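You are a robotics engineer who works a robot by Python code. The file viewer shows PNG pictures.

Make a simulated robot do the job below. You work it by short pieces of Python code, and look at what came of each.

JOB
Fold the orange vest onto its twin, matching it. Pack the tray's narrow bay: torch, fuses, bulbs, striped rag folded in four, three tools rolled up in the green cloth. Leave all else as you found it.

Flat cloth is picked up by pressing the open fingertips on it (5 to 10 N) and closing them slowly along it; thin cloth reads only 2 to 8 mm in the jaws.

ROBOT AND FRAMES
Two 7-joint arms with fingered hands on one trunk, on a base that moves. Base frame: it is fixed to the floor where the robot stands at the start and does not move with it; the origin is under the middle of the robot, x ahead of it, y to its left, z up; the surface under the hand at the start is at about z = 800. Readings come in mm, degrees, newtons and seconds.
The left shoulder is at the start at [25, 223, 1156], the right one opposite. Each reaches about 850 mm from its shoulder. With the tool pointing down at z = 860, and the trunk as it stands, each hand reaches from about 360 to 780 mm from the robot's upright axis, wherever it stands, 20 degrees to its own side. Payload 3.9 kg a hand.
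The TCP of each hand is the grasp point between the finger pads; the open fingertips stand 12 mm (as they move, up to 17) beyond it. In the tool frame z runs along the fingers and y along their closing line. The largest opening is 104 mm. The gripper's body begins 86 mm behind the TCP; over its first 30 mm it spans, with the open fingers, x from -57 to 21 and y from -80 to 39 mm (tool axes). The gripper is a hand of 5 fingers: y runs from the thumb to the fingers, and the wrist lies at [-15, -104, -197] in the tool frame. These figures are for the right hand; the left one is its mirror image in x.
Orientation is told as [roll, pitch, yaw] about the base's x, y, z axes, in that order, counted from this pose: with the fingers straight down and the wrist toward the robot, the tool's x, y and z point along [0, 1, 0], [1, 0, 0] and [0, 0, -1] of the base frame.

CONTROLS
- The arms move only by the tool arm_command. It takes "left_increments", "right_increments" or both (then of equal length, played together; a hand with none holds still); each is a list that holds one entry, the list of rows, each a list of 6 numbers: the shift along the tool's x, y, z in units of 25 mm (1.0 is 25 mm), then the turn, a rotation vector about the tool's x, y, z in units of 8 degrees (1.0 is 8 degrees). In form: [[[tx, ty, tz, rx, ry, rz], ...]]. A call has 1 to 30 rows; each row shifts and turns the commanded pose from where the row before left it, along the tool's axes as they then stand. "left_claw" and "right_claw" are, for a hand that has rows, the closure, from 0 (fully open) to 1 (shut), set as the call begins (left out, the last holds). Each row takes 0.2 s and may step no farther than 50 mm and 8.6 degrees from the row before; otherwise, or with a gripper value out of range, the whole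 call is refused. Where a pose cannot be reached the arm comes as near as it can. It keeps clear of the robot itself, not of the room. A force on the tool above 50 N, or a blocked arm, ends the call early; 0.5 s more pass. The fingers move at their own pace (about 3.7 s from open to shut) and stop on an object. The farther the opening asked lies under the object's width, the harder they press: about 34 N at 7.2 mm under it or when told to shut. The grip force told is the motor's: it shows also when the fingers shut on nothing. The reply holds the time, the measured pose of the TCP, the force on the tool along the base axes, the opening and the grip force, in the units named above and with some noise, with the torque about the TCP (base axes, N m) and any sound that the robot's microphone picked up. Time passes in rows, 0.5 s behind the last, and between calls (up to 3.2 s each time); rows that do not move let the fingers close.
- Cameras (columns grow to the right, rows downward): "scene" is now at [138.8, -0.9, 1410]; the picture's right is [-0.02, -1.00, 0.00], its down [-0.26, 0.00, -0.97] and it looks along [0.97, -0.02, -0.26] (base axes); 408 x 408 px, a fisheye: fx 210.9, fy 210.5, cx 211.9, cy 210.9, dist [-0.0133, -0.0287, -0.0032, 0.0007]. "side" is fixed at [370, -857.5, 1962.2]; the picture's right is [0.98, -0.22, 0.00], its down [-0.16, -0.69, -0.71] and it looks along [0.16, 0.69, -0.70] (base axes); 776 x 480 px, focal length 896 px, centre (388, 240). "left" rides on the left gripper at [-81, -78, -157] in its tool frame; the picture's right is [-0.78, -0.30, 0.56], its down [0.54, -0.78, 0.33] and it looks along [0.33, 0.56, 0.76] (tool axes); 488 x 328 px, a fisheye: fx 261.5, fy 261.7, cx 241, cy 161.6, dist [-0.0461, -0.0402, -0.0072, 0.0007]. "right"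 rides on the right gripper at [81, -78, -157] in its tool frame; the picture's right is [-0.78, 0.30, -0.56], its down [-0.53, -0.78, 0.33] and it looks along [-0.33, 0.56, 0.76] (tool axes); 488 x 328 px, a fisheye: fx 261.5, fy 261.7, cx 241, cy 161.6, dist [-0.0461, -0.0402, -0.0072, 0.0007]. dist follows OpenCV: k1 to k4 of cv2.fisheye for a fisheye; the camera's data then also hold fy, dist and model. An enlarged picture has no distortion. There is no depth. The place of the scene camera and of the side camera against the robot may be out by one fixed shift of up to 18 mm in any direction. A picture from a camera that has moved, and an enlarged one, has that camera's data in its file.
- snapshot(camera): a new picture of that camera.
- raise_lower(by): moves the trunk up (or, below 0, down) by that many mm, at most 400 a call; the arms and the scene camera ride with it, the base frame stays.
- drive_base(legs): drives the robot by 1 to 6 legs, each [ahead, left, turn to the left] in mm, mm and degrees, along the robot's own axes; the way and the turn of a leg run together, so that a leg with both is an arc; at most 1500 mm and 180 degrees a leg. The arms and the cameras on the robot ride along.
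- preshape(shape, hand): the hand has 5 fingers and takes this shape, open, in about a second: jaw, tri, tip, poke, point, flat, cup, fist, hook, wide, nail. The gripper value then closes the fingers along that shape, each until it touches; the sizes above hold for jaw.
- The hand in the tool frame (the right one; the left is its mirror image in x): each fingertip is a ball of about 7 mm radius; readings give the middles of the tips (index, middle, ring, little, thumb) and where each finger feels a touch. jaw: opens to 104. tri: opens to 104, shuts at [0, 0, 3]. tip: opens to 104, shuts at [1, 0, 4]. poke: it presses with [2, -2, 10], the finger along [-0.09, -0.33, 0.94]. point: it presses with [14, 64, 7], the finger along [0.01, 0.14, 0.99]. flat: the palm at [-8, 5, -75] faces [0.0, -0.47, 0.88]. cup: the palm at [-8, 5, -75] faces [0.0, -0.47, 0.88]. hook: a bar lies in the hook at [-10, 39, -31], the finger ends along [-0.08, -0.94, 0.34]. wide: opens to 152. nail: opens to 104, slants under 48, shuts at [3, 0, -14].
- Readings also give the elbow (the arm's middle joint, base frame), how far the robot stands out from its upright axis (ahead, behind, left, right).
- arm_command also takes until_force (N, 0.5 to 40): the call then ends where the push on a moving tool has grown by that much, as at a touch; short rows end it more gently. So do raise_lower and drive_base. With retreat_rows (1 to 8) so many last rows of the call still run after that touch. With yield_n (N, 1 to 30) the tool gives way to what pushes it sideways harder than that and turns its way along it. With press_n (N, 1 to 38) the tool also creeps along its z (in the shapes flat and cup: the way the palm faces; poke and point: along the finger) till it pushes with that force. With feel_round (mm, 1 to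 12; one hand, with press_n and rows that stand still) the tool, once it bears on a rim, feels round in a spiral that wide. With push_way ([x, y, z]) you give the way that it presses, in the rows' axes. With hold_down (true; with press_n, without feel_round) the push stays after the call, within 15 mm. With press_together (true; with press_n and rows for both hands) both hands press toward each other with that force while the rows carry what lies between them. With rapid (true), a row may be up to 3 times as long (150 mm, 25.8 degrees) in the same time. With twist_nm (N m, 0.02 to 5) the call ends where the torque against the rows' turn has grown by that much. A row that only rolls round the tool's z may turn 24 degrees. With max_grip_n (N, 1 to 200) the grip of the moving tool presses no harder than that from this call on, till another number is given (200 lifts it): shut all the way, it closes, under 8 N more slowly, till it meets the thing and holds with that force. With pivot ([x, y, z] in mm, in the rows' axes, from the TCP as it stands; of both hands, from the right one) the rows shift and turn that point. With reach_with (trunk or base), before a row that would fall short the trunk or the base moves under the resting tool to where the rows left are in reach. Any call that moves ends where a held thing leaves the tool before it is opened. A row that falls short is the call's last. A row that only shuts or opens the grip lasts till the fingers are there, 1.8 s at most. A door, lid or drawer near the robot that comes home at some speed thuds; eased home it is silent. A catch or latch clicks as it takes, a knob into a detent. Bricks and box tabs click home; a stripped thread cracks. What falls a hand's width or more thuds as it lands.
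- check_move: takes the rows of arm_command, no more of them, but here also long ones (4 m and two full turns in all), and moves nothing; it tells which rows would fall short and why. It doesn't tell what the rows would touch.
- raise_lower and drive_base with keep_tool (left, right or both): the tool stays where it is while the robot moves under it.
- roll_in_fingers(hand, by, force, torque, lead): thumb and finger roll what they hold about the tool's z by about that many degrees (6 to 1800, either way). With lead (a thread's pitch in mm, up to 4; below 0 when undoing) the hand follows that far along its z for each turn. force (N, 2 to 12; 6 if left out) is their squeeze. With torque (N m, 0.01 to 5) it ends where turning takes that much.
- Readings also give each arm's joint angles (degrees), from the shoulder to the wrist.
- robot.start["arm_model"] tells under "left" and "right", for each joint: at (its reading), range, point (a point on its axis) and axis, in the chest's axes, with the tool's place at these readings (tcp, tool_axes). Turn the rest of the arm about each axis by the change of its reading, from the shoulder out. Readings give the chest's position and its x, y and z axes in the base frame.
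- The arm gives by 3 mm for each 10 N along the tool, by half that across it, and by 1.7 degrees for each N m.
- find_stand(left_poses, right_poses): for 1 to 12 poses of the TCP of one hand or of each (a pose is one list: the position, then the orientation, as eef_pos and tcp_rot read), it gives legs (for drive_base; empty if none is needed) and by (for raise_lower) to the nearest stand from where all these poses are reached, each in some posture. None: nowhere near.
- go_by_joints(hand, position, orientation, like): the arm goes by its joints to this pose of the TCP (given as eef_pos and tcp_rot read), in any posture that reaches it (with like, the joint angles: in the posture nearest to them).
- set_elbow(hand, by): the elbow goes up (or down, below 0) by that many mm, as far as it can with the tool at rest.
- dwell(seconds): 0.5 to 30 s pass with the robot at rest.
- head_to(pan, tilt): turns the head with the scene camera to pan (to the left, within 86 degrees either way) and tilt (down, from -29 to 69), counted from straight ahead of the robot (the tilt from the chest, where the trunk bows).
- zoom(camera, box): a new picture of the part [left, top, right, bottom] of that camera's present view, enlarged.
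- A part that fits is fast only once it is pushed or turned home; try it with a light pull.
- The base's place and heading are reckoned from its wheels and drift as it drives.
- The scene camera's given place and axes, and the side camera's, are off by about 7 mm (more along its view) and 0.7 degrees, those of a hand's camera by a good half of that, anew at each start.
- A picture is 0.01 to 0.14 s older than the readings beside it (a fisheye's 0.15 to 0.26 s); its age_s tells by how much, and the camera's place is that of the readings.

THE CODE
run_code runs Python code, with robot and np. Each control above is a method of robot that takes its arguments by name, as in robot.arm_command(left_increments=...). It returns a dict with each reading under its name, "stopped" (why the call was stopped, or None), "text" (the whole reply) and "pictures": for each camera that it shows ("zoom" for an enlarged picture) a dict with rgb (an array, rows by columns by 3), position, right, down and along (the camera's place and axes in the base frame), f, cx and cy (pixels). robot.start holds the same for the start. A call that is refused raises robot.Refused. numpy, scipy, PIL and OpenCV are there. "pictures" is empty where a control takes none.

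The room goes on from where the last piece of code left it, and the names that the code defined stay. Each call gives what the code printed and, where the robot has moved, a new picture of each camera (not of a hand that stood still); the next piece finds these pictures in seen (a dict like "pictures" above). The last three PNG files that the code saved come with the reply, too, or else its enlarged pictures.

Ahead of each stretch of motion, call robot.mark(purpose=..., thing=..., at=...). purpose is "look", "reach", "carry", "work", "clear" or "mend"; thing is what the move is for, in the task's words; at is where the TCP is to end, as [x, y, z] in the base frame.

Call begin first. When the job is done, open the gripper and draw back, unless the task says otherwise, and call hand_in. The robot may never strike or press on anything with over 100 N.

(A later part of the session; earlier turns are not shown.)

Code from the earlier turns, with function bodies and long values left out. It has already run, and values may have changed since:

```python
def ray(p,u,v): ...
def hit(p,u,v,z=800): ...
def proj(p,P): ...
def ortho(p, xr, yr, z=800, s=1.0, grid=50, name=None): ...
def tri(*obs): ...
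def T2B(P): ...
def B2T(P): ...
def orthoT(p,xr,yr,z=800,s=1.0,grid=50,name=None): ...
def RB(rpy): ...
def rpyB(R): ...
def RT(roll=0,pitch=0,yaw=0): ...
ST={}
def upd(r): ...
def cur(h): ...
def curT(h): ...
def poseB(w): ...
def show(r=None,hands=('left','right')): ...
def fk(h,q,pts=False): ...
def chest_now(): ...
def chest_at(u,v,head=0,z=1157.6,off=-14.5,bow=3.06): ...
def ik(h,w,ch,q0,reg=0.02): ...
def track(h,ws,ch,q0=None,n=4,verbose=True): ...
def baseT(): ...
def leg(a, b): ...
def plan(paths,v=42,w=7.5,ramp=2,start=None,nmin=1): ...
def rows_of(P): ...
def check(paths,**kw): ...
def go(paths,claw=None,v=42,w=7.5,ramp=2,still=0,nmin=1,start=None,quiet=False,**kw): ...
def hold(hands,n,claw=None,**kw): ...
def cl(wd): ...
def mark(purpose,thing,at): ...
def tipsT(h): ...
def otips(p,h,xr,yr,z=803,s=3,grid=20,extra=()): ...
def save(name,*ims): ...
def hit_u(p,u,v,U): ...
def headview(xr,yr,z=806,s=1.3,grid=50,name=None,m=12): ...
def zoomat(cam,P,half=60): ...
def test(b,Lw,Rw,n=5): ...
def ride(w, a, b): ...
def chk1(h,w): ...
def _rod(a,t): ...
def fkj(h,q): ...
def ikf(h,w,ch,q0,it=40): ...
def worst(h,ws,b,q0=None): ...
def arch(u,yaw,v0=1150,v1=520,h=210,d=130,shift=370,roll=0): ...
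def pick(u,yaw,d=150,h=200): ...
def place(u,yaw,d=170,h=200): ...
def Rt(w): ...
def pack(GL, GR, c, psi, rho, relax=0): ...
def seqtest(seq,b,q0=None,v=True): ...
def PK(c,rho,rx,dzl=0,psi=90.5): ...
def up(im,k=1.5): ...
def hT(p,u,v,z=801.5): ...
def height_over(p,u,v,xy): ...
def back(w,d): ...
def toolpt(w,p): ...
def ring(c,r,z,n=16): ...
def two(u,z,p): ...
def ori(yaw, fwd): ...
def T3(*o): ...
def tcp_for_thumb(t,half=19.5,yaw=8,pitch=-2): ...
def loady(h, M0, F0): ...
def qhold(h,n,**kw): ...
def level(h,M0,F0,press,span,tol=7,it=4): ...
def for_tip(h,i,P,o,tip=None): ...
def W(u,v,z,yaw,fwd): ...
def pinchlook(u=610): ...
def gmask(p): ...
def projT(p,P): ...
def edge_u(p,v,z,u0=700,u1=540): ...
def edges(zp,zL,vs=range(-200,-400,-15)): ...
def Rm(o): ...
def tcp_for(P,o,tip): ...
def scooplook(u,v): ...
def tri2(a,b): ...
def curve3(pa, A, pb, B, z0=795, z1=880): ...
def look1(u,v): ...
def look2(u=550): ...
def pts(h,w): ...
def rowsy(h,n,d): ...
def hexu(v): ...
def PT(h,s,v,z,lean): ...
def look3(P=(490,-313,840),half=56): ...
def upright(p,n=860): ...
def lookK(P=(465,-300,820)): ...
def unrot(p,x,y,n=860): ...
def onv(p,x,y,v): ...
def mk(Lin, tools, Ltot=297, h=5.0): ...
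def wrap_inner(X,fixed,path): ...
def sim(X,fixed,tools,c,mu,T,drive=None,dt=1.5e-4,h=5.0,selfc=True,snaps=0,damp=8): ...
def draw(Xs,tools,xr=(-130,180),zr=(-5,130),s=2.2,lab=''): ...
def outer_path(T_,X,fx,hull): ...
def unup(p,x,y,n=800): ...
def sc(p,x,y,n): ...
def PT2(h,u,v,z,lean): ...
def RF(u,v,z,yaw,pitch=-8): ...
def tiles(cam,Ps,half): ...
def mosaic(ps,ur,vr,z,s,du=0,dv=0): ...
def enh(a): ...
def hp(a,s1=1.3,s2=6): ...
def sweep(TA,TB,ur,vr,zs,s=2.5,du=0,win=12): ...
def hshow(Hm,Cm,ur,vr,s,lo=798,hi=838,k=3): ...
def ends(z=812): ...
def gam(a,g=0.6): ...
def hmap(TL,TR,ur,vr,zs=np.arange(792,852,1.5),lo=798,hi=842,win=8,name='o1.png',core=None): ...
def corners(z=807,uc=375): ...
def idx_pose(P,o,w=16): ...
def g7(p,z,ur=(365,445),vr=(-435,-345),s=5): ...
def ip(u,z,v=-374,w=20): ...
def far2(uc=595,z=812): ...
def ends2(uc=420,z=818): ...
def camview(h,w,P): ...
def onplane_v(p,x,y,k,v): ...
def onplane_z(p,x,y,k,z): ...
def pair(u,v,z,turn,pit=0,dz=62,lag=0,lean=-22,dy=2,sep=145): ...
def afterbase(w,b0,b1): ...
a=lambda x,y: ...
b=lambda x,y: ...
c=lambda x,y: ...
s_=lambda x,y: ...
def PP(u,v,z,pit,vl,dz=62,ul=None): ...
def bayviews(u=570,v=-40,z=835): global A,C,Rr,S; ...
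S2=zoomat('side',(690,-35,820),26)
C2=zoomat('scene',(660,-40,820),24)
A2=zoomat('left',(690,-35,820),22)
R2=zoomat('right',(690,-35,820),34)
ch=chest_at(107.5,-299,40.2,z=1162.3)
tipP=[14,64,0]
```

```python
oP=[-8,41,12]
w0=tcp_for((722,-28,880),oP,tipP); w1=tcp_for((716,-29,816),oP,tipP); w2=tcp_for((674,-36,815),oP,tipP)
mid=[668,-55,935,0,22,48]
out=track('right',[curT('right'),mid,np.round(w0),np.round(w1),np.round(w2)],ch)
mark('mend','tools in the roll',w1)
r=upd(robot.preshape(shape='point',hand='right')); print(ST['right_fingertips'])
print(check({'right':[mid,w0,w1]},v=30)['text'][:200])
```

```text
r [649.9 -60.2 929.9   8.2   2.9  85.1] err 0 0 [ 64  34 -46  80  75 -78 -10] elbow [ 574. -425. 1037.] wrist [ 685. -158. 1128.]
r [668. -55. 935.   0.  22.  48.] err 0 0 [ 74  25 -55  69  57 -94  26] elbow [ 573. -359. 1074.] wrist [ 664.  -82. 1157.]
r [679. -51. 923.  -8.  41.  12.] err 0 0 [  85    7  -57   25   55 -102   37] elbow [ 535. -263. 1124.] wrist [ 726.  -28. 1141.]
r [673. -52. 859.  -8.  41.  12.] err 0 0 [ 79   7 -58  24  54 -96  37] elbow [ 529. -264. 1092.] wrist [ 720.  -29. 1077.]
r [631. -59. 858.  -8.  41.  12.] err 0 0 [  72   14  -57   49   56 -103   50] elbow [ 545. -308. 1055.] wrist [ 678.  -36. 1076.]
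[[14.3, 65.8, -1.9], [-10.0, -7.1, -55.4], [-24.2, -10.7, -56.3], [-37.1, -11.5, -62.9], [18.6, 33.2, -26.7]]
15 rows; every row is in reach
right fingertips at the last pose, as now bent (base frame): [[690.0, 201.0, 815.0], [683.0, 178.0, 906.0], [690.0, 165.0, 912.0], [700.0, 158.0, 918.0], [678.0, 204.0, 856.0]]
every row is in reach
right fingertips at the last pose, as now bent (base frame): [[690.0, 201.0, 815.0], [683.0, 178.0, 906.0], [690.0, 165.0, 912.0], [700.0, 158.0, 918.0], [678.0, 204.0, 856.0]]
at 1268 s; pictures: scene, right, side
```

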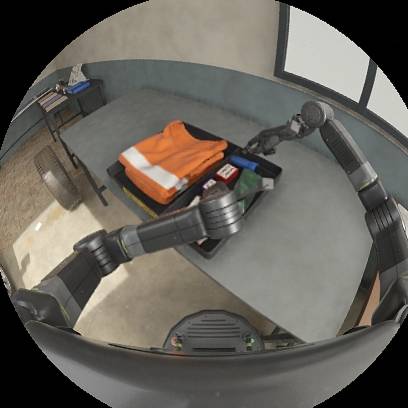

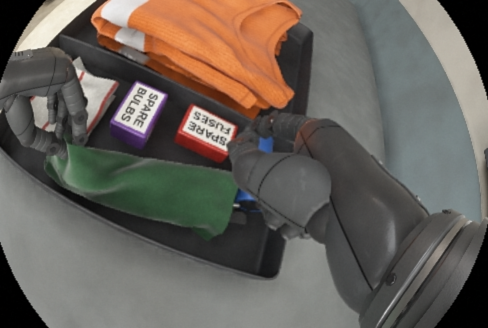

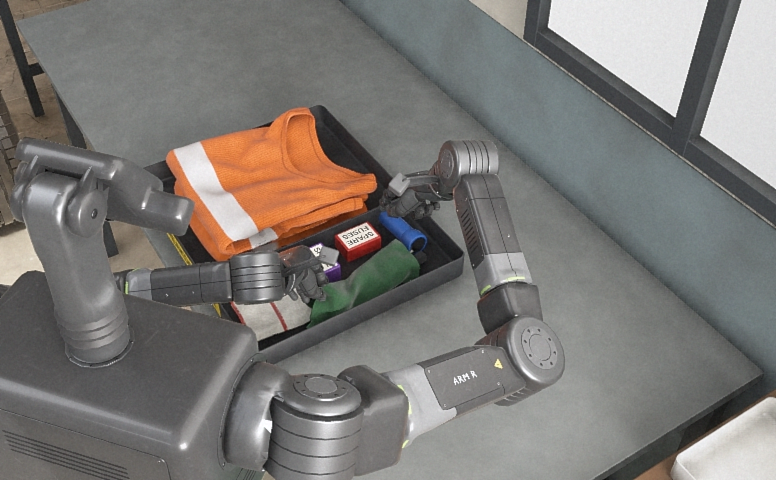

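```python
tipP=[14.3,65.8,-1.9]; oP=[-4,36,12]
w0=tcp_for((713,-29,885),oP,tipP); w1=tcp_for((713,-29,848),oP,tipP)
r=go({'right':[[664,-55,935,2,20,48],w0,w1]},v=26,still=3)
print(np.round(tipsT('right'),1).tolist())
def farviews(u=690):
    global A2,S2,C2,R2
    A2=zoomat('left',(u,-35,825),34); S2=zoomat('side',(u+5,-30,825),26); R2=zoomat('right',(u-10,-35,825),70); C2=zoomat('scene',(u,-35,825),20)
    save('o1.png',up(gam(A2['rgb'],.55),1.8),up(gam(R2['rgb'],.55),1.8))
    save('o2.png',up(gam(C2['rgb'],.55),1.7),up(gam(S2['rgb'],.55),1.45))
farviews()
```

```text
R [662.9 -54.  885.9  -4.5  36.   11.6] F [0.5 1.3 0.3] w 0.0 g 0.1 q [75, 16, -56, 49, 54, -101, 51]
t 1272.0 base [ 107.5 -299. ] 40.2 chest [  98.5 -311.  1163. ] trunk [-277.0, 114.0]
[[709.5, -30.3, 847.1], [692.0, -53.2, 936.6], [696.7, -66.8, 942.9], [700.7, -78.6, 948.3], [697.3, -26.2, 888.6]]
at 1272 s; pictures: scene, right, side, o1.png, o2.png
```

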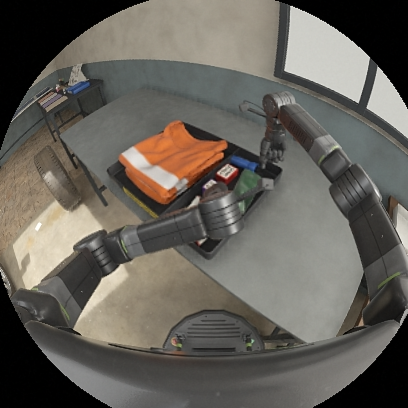

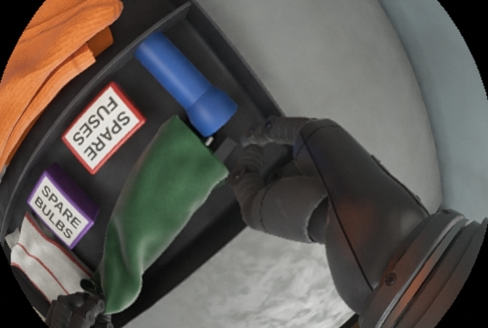

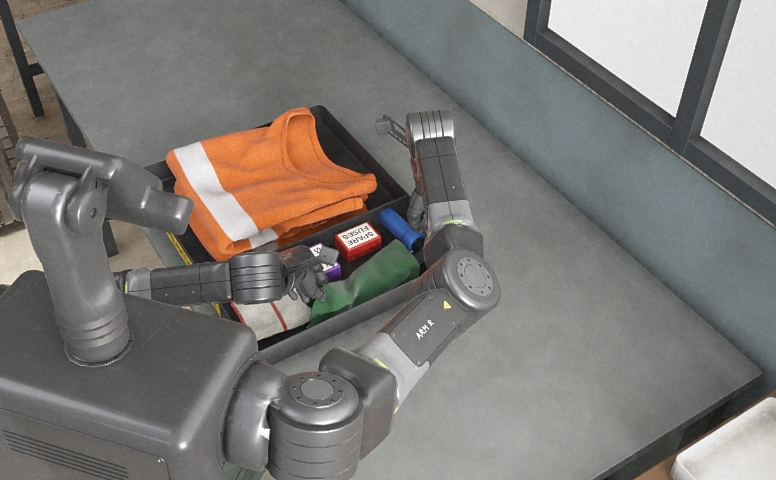

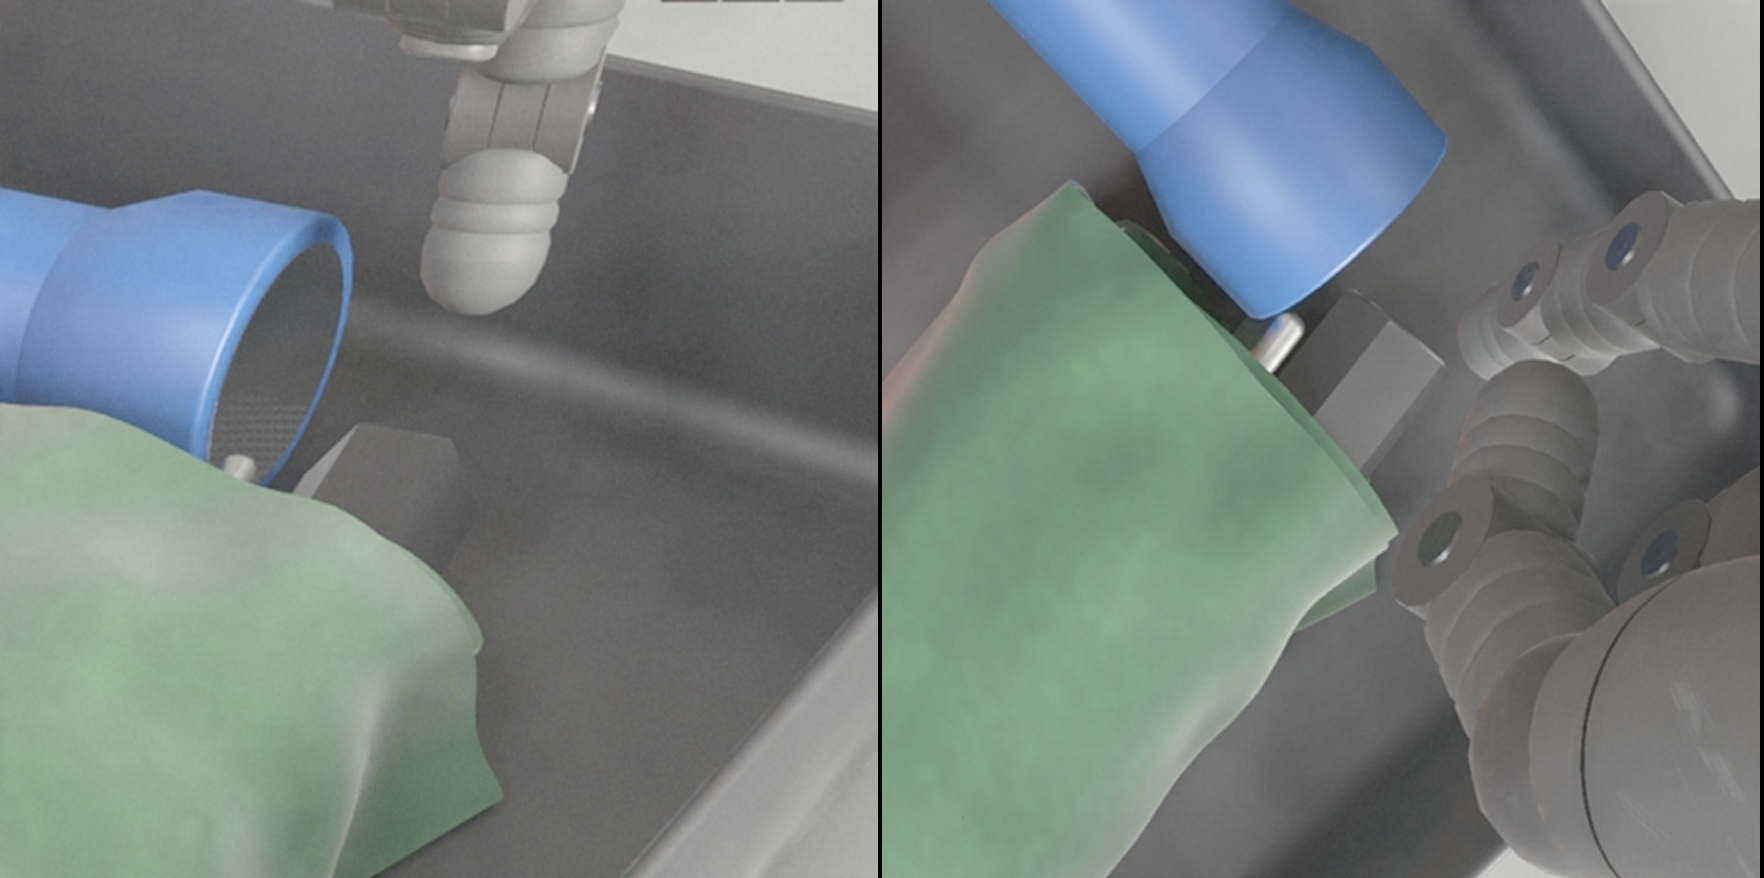

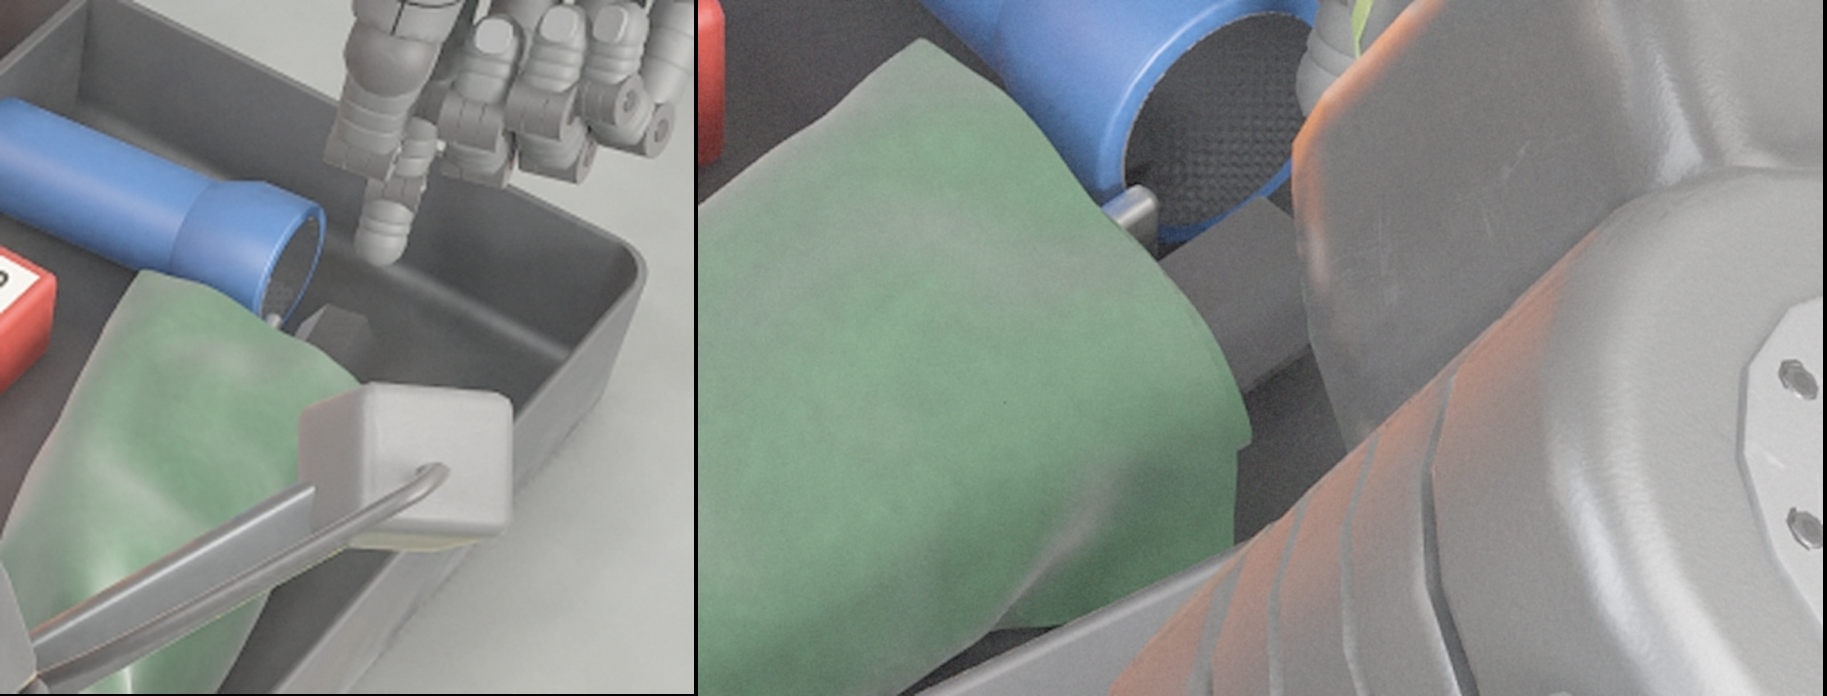

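```python
tipP=list(ST['right_fingertips'][0]); print(tipP)
r=go({'right':[tcp_for((712,-29,835),oP,tipP),tcp_for((712,-29,817),oP,tipP)]},v=5,still=1,until_force=3)
print(r['stopped'],np.round(tipsT('right')[0],1))
if not r['stopped']:
    r=go({'right':[tcp_for((696,-31.5,817),[-4,40,12],tipP)]},v=3,still=3,until_force=7)
    print(r['stopped'],np.round(tipsT('right')[0],1))
farviews()
save('o3.png',gam(orthoT(zoomat('right',(620,-35,830),150),(480,740),(-100,30),z=830,s=4,grid=20),.55))
```

```text
[14.0, 63.6, 0.7]
R [665.9 -52.3 855.8  -3.6  35.9  12.2] F [0.4 1.1 0.4] w 0.0 g 0.1 q [72, 15, -56, 47, 53, -97, 49]
t 1274.2 base [ 107.5 -299. ] 40.2 chest [  98.5 -310.9 1163. ] trunk [-277.0, 114.0]
None [712.4 -28.  817.2]
R [652.7 -55.3 858.9  -3.9  40.   11.9] F [1.1 1.5 0. ] w 95.9 g 0.1 q [72, 14, -55, 45, 55, -100, 49]
t 1276.4 base [ 107.5 -299. ] 40.2 chest [  98.5 -310.9 1163. ] trunk [-277.0, 114.0]
None [695.3 -31.8 818.6]
at 1276 s; pictures: scene, right, side, o1.png, o2.png, o3.png
```

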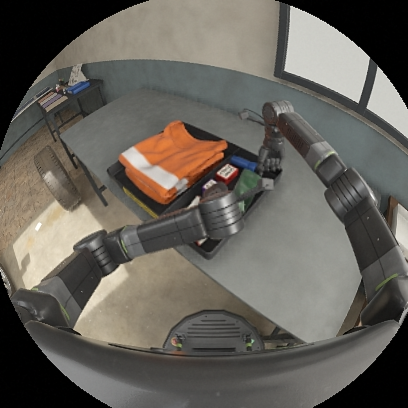

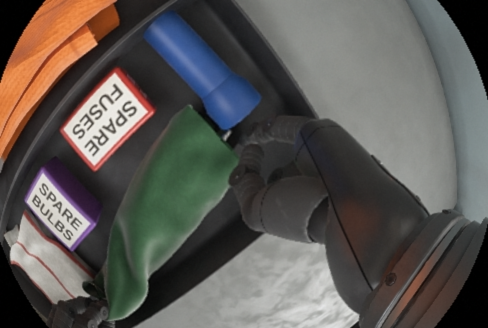

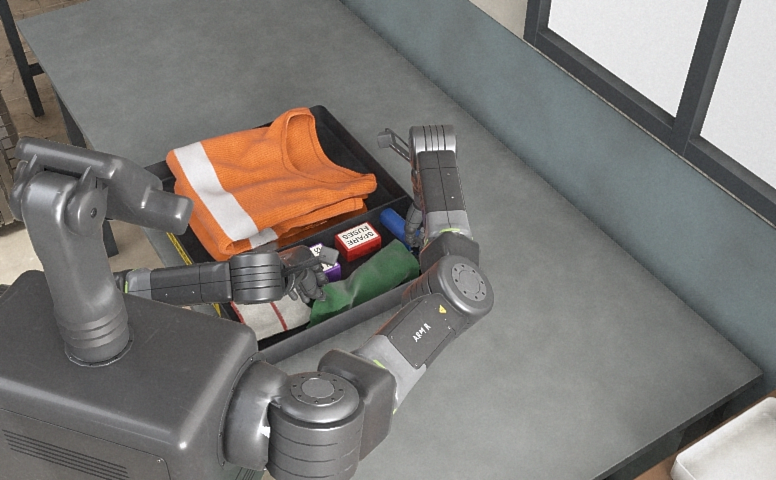

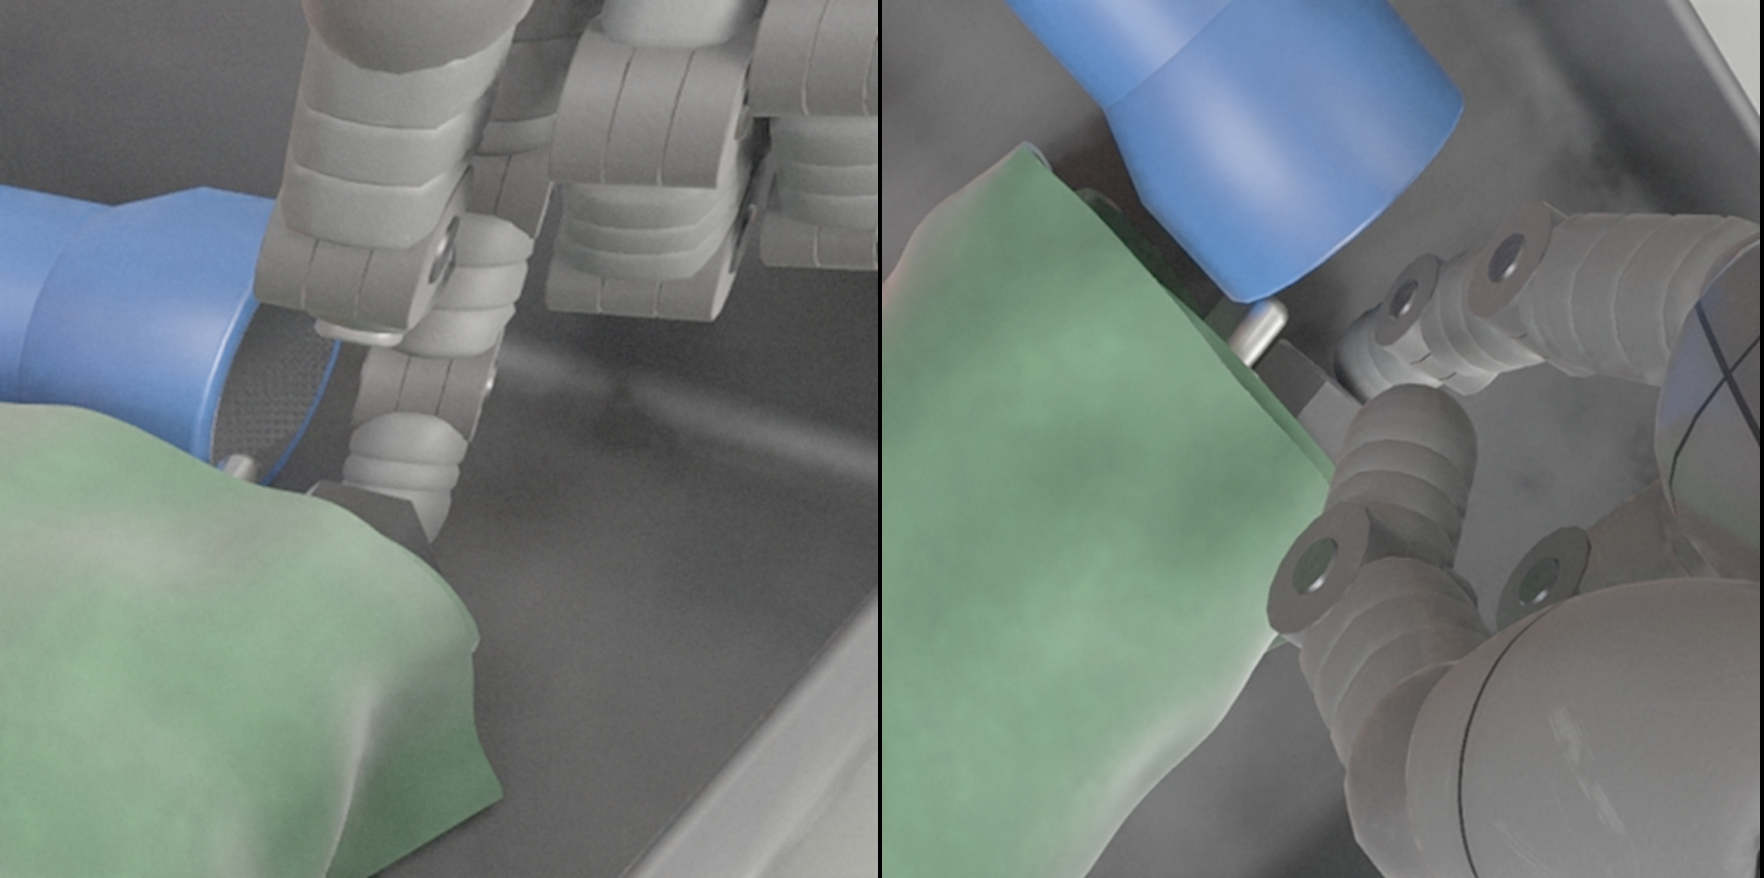

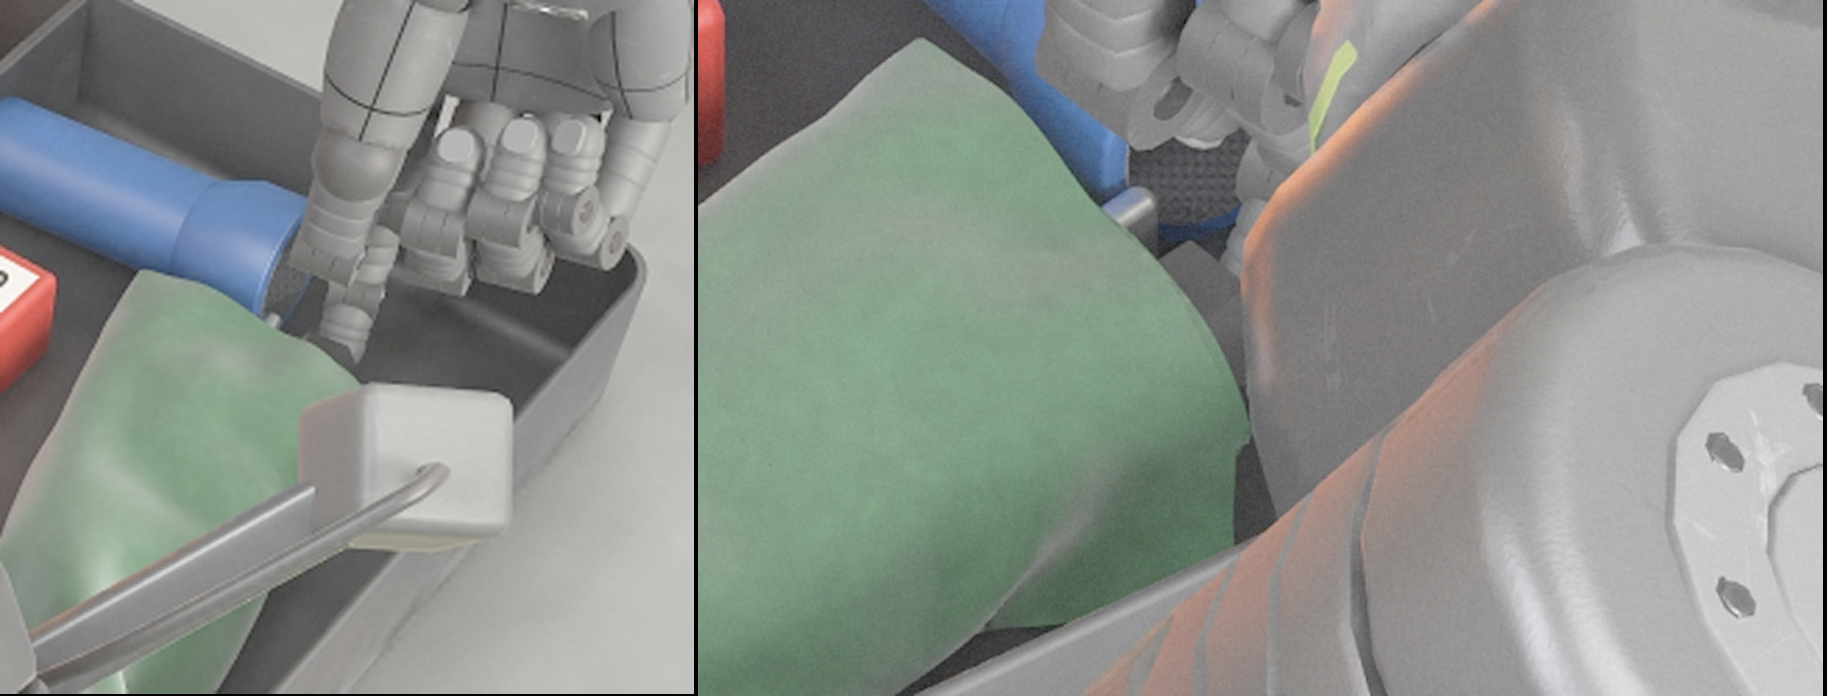

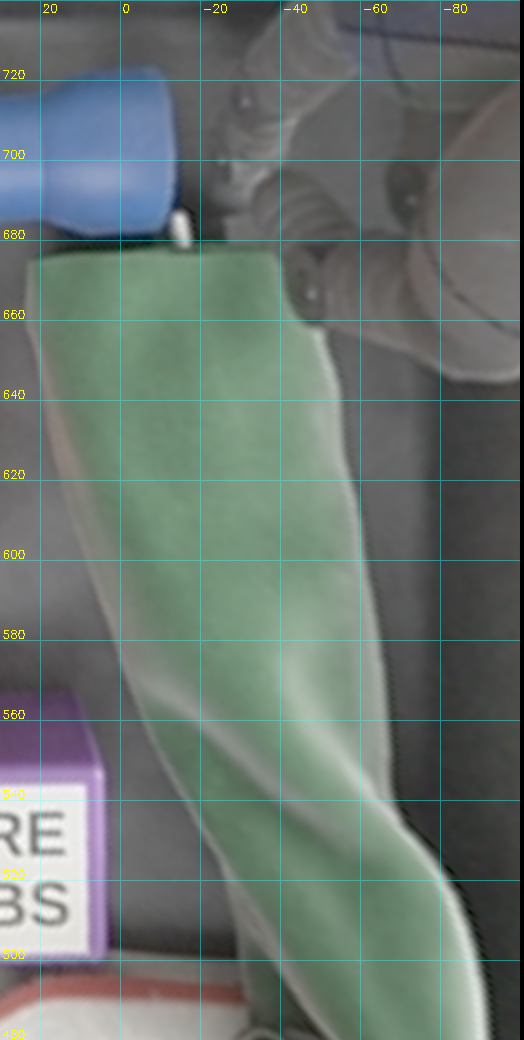

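```python
r=go({'right':[tcp_for((685,-33.5,815.5),[-2,47,12],tipP),tcp_for((673,-35.5,814.5),[0,53,12],tipP)]},v=3.5,w=2.5,still=3,until_force=6)
print(r['stopped'],np.round(tipsT('right')[0],1))
farviews(680)
```

```text
R [639.2 -57.  866.3  -0.4  53.1  11.7] F [1.2 1.9 0.3] w 0.0 g 0.1 q [76, 9, -51, 28, 61, -103, 42]
t 1279.2 base [ 107.5 -299. ] 40.2 chest [  98.6 -310.8 1163. ] trunk [-277.0, 114.0]
None [672.3 -35.8 815.4]
at 1279 s; pictures: scene, right, side, o1.png, o2.png
```

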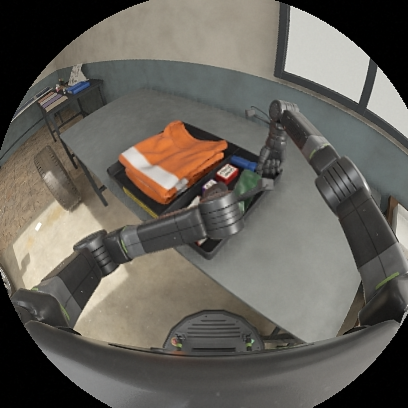

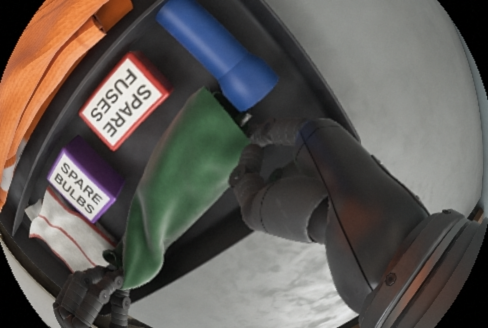

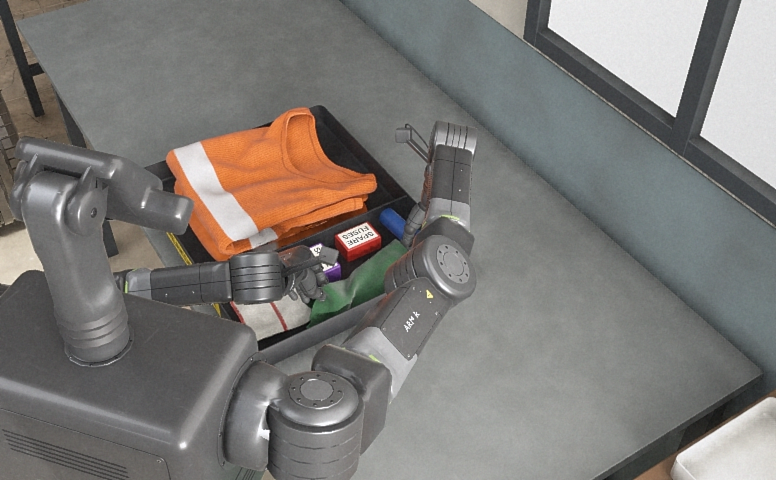

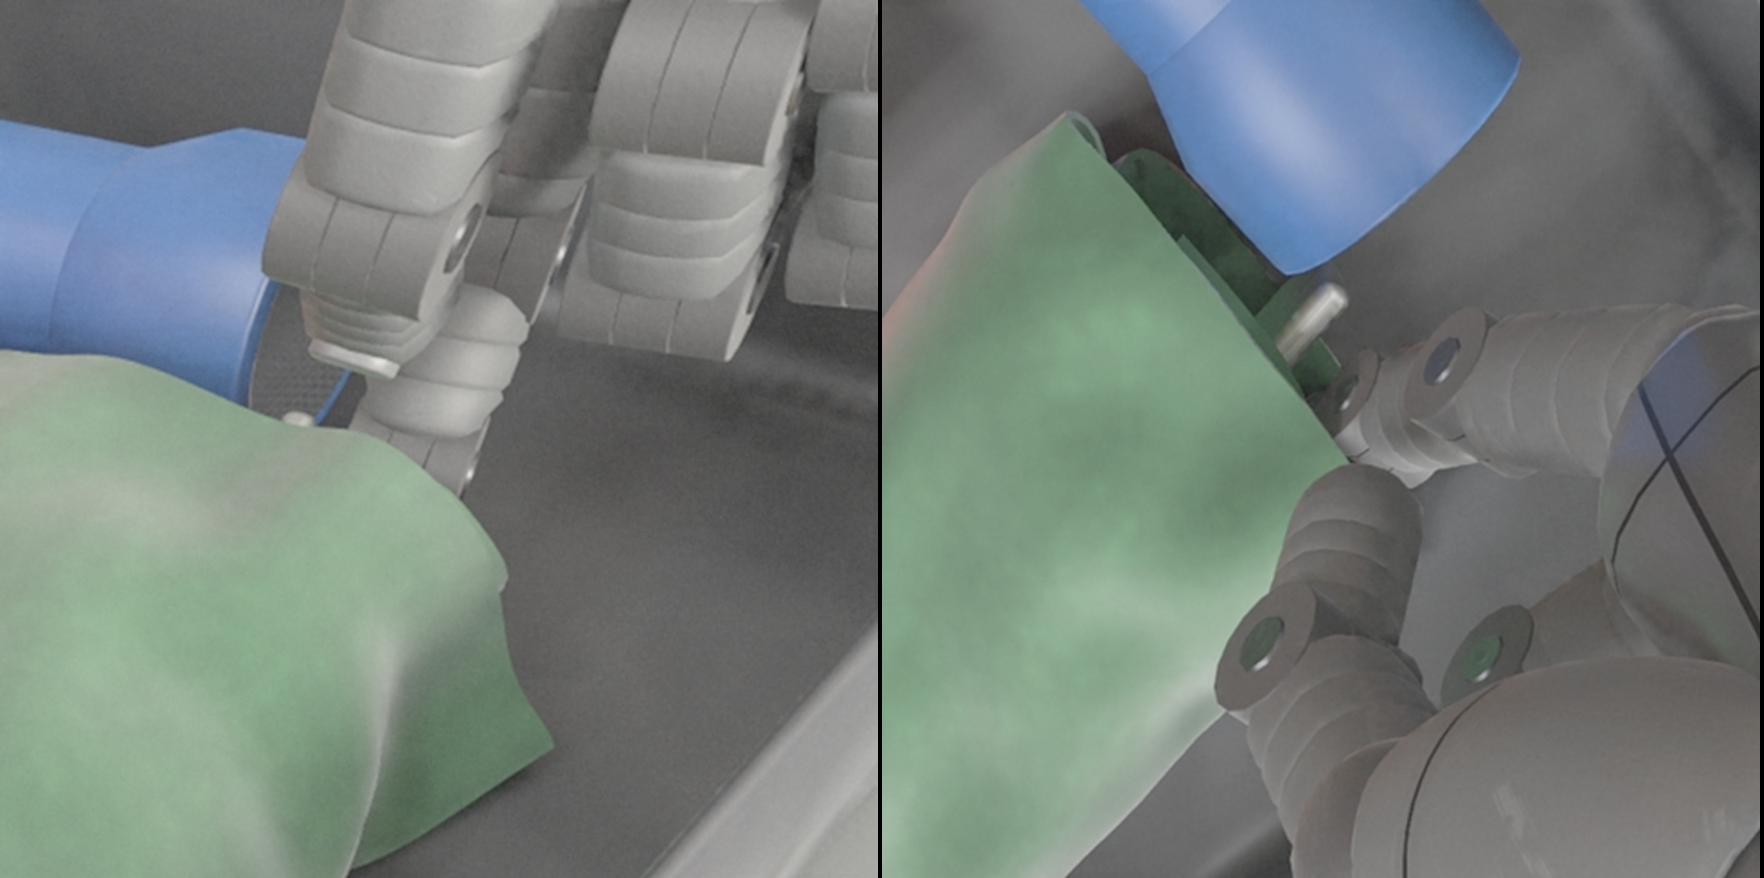

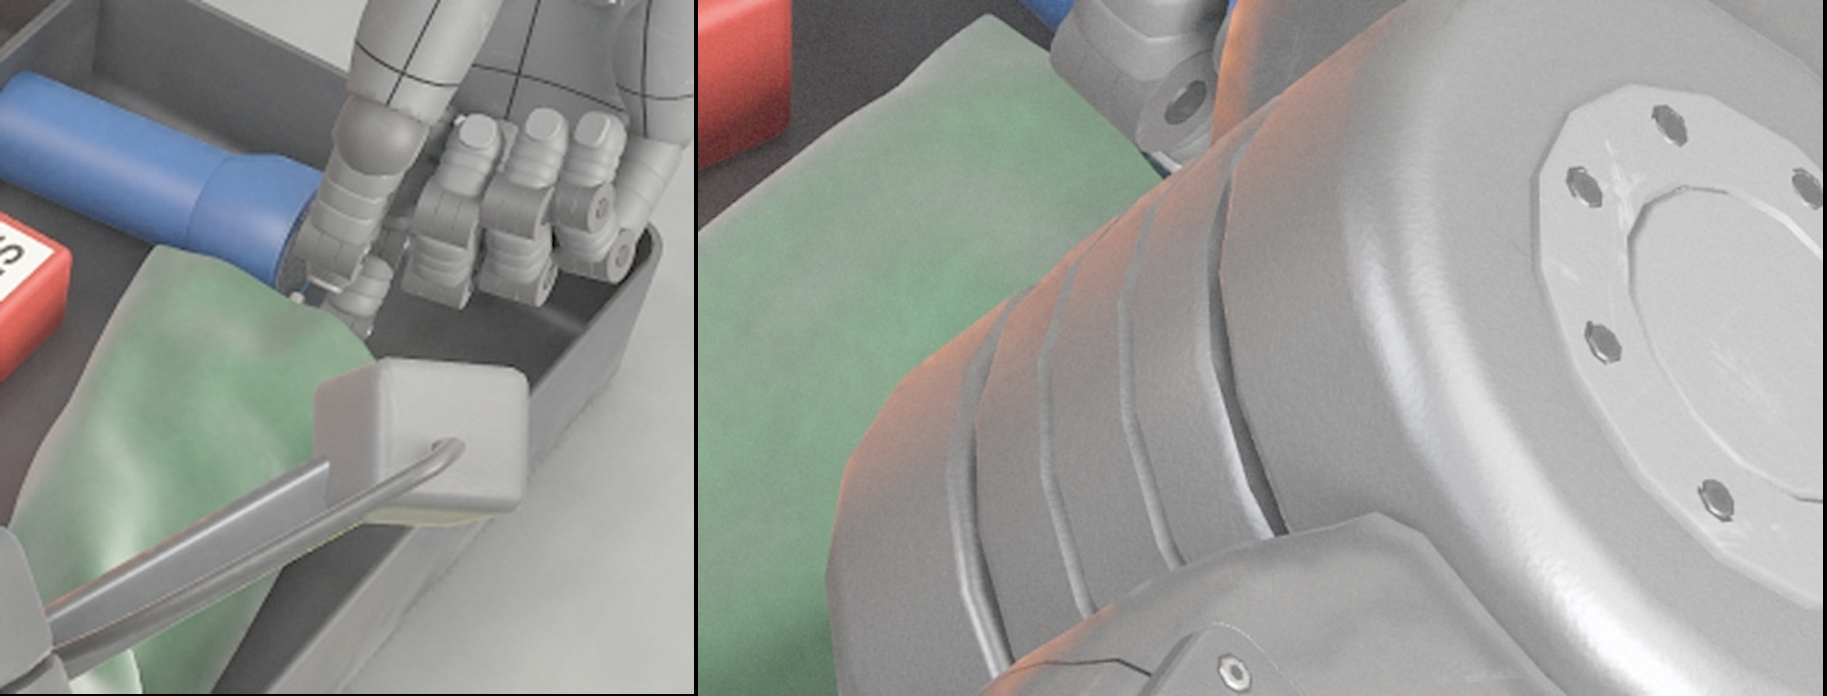

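```python
r=go({'right':[tcp_for((686,-34,817),[-1,49,11],tipP),tcp_for((703,-31,819),[-2,42,6],tipP)]},v=6,w=3,still=2)
print(r['stopped'],np.round(tipsT('right')[0],1))
A2=zoomat('left',(685,-25,820),18); R2=zoomat('right',(685,-25,820),30)
save('o1.png',up(gam(A2['rgb'],.5),2),up(gam(R2['rgb'],.5),2))
save('o2.png',gam(orthoT(R2,(655,720),(-50,10),z=824,s=12,grid=10),.5),gam(orthoT(A2,(655,720),(-50,10),z=824,s=12,grid=10),.5))
```

```text
R [657.6 -49.6 861.9  -2.2  42.2   5.9] F [0.2 1.4 0.4] w 95.9 g 0.2 q [73, 13, -52, 41, 56, -100, 53]
t 1281.1 base [ 107.5 -299. ] 40.2 chest [  98.5 -310.9 1163. ] trunk [-277.0, 114.0]
None [701.6 -31.  820.3]
at 1281 s; pictures: scene, right, side, o1.png, o2.png
```

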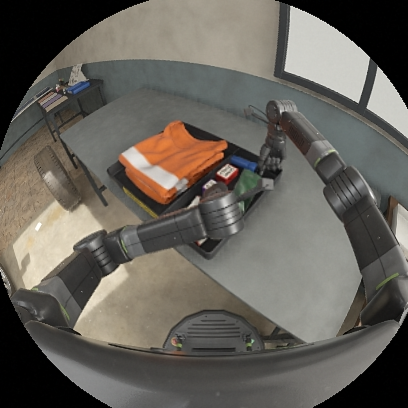

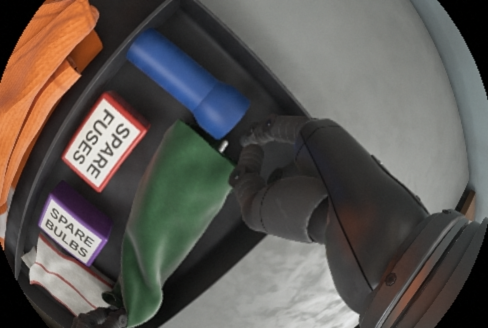

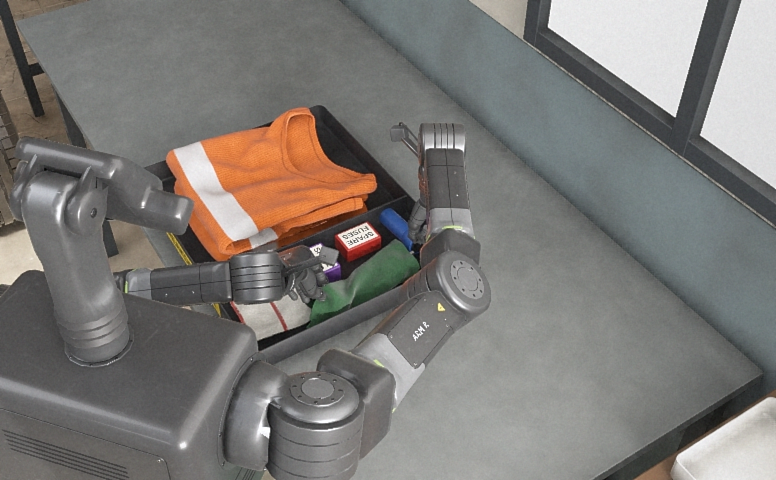

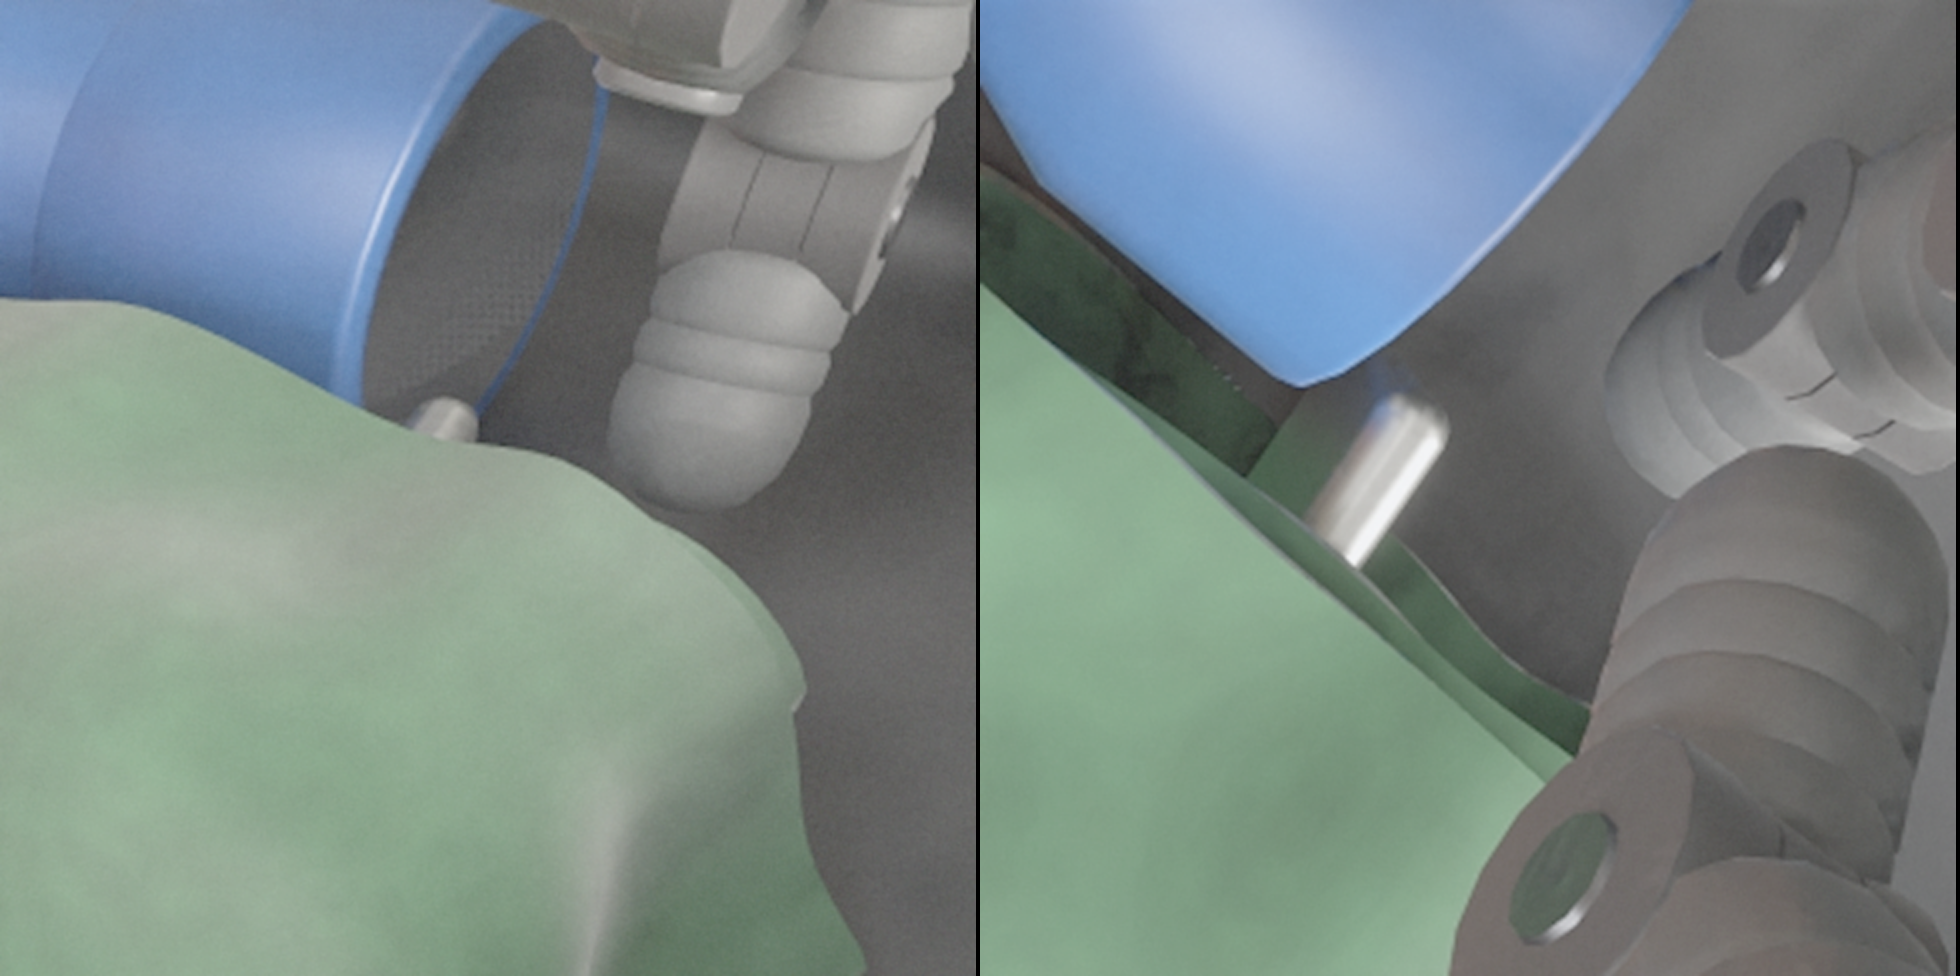

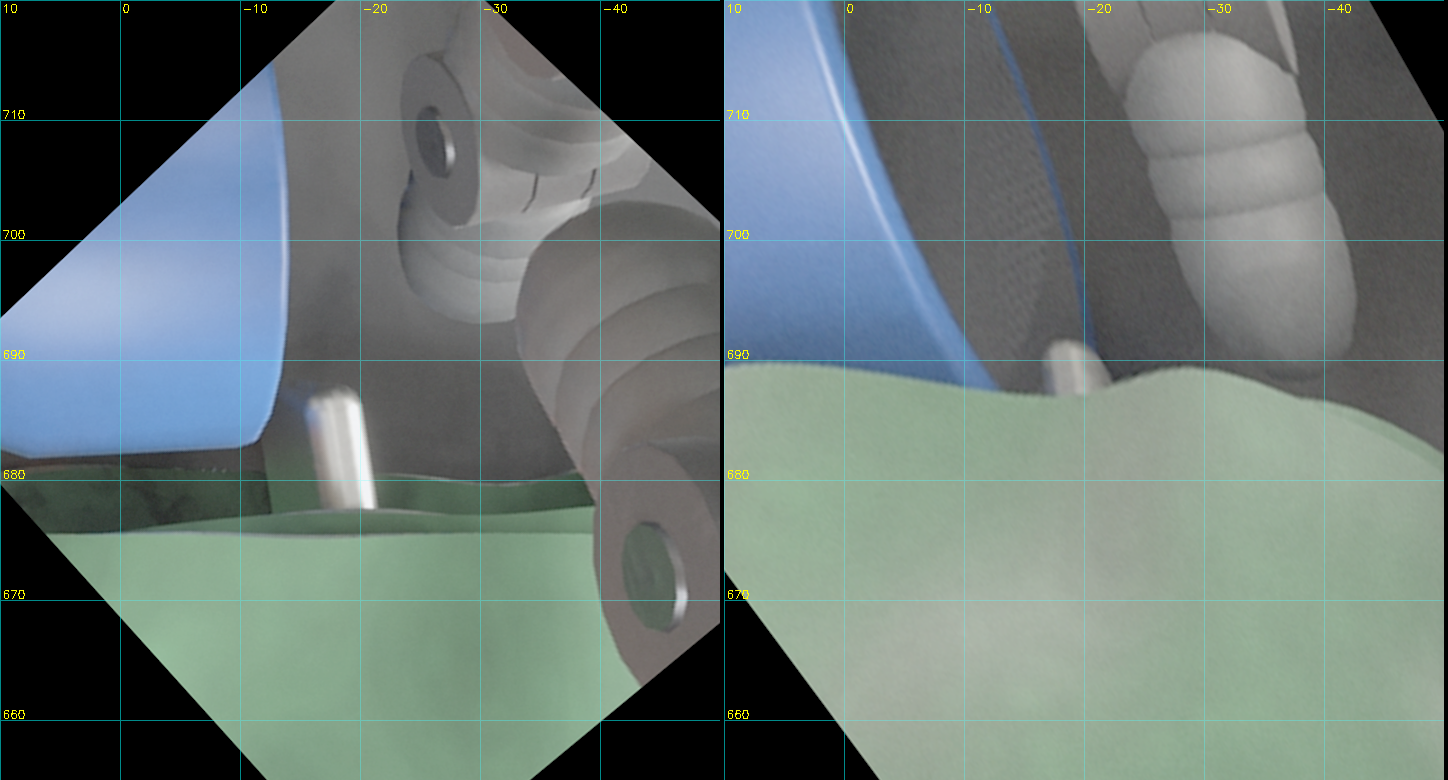

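```python
r=go({'right':[tcp_for((700,-19.5,818),[3,43,3],tipP)]},v=4,w=3,still=2,until_force=3)
print(r['stopped'],np.round(tipsT('right')[0],1))
r=go({'right':[tcp_for((686,-21,817),[3,48,5],tipP)]},v=3,w=2.5,still=2,until_force=4)
print(r['stopped'],np.round(tipsT('right')[0],1))
A2=zoomat('left',(685,-25,820),22); R2=zoomat('right',(680,-25,820),40)
save('o1.png',up(gam(A2['rgb'],.5),2),up(gam(R2['rgb'],.5),2))
```

```text
R [654.1 -36.2 861.6   3.2  42.6   3.4] F [0.5 1.5 0.3] w 95.9 g 0.2 q [72, 15, -52, 45, 59, -97, 60]
t 1282.9 base [ 107.5 -299. ] 40.2 chest [  98.5 -311.  1163. ] trunk [-277.0, 114.0]
None [699.5 -19.5 820.6]
R [644.8 -38.7 864.4   3.   48.    5.1] F [1.  1.7 0.3] w 95.9 g 0.0 q [73, 13, -51, 39, 61, -99, 56]
t 1284.7 base [ 107.5 -299. ] 40.2 chest [  98.6 -311.  1163. ] trunk [-277.0, 114.0]
None [686.3 -21.2 818. ]
at 1285 s; pictures: scene, right, side, o1.png
```

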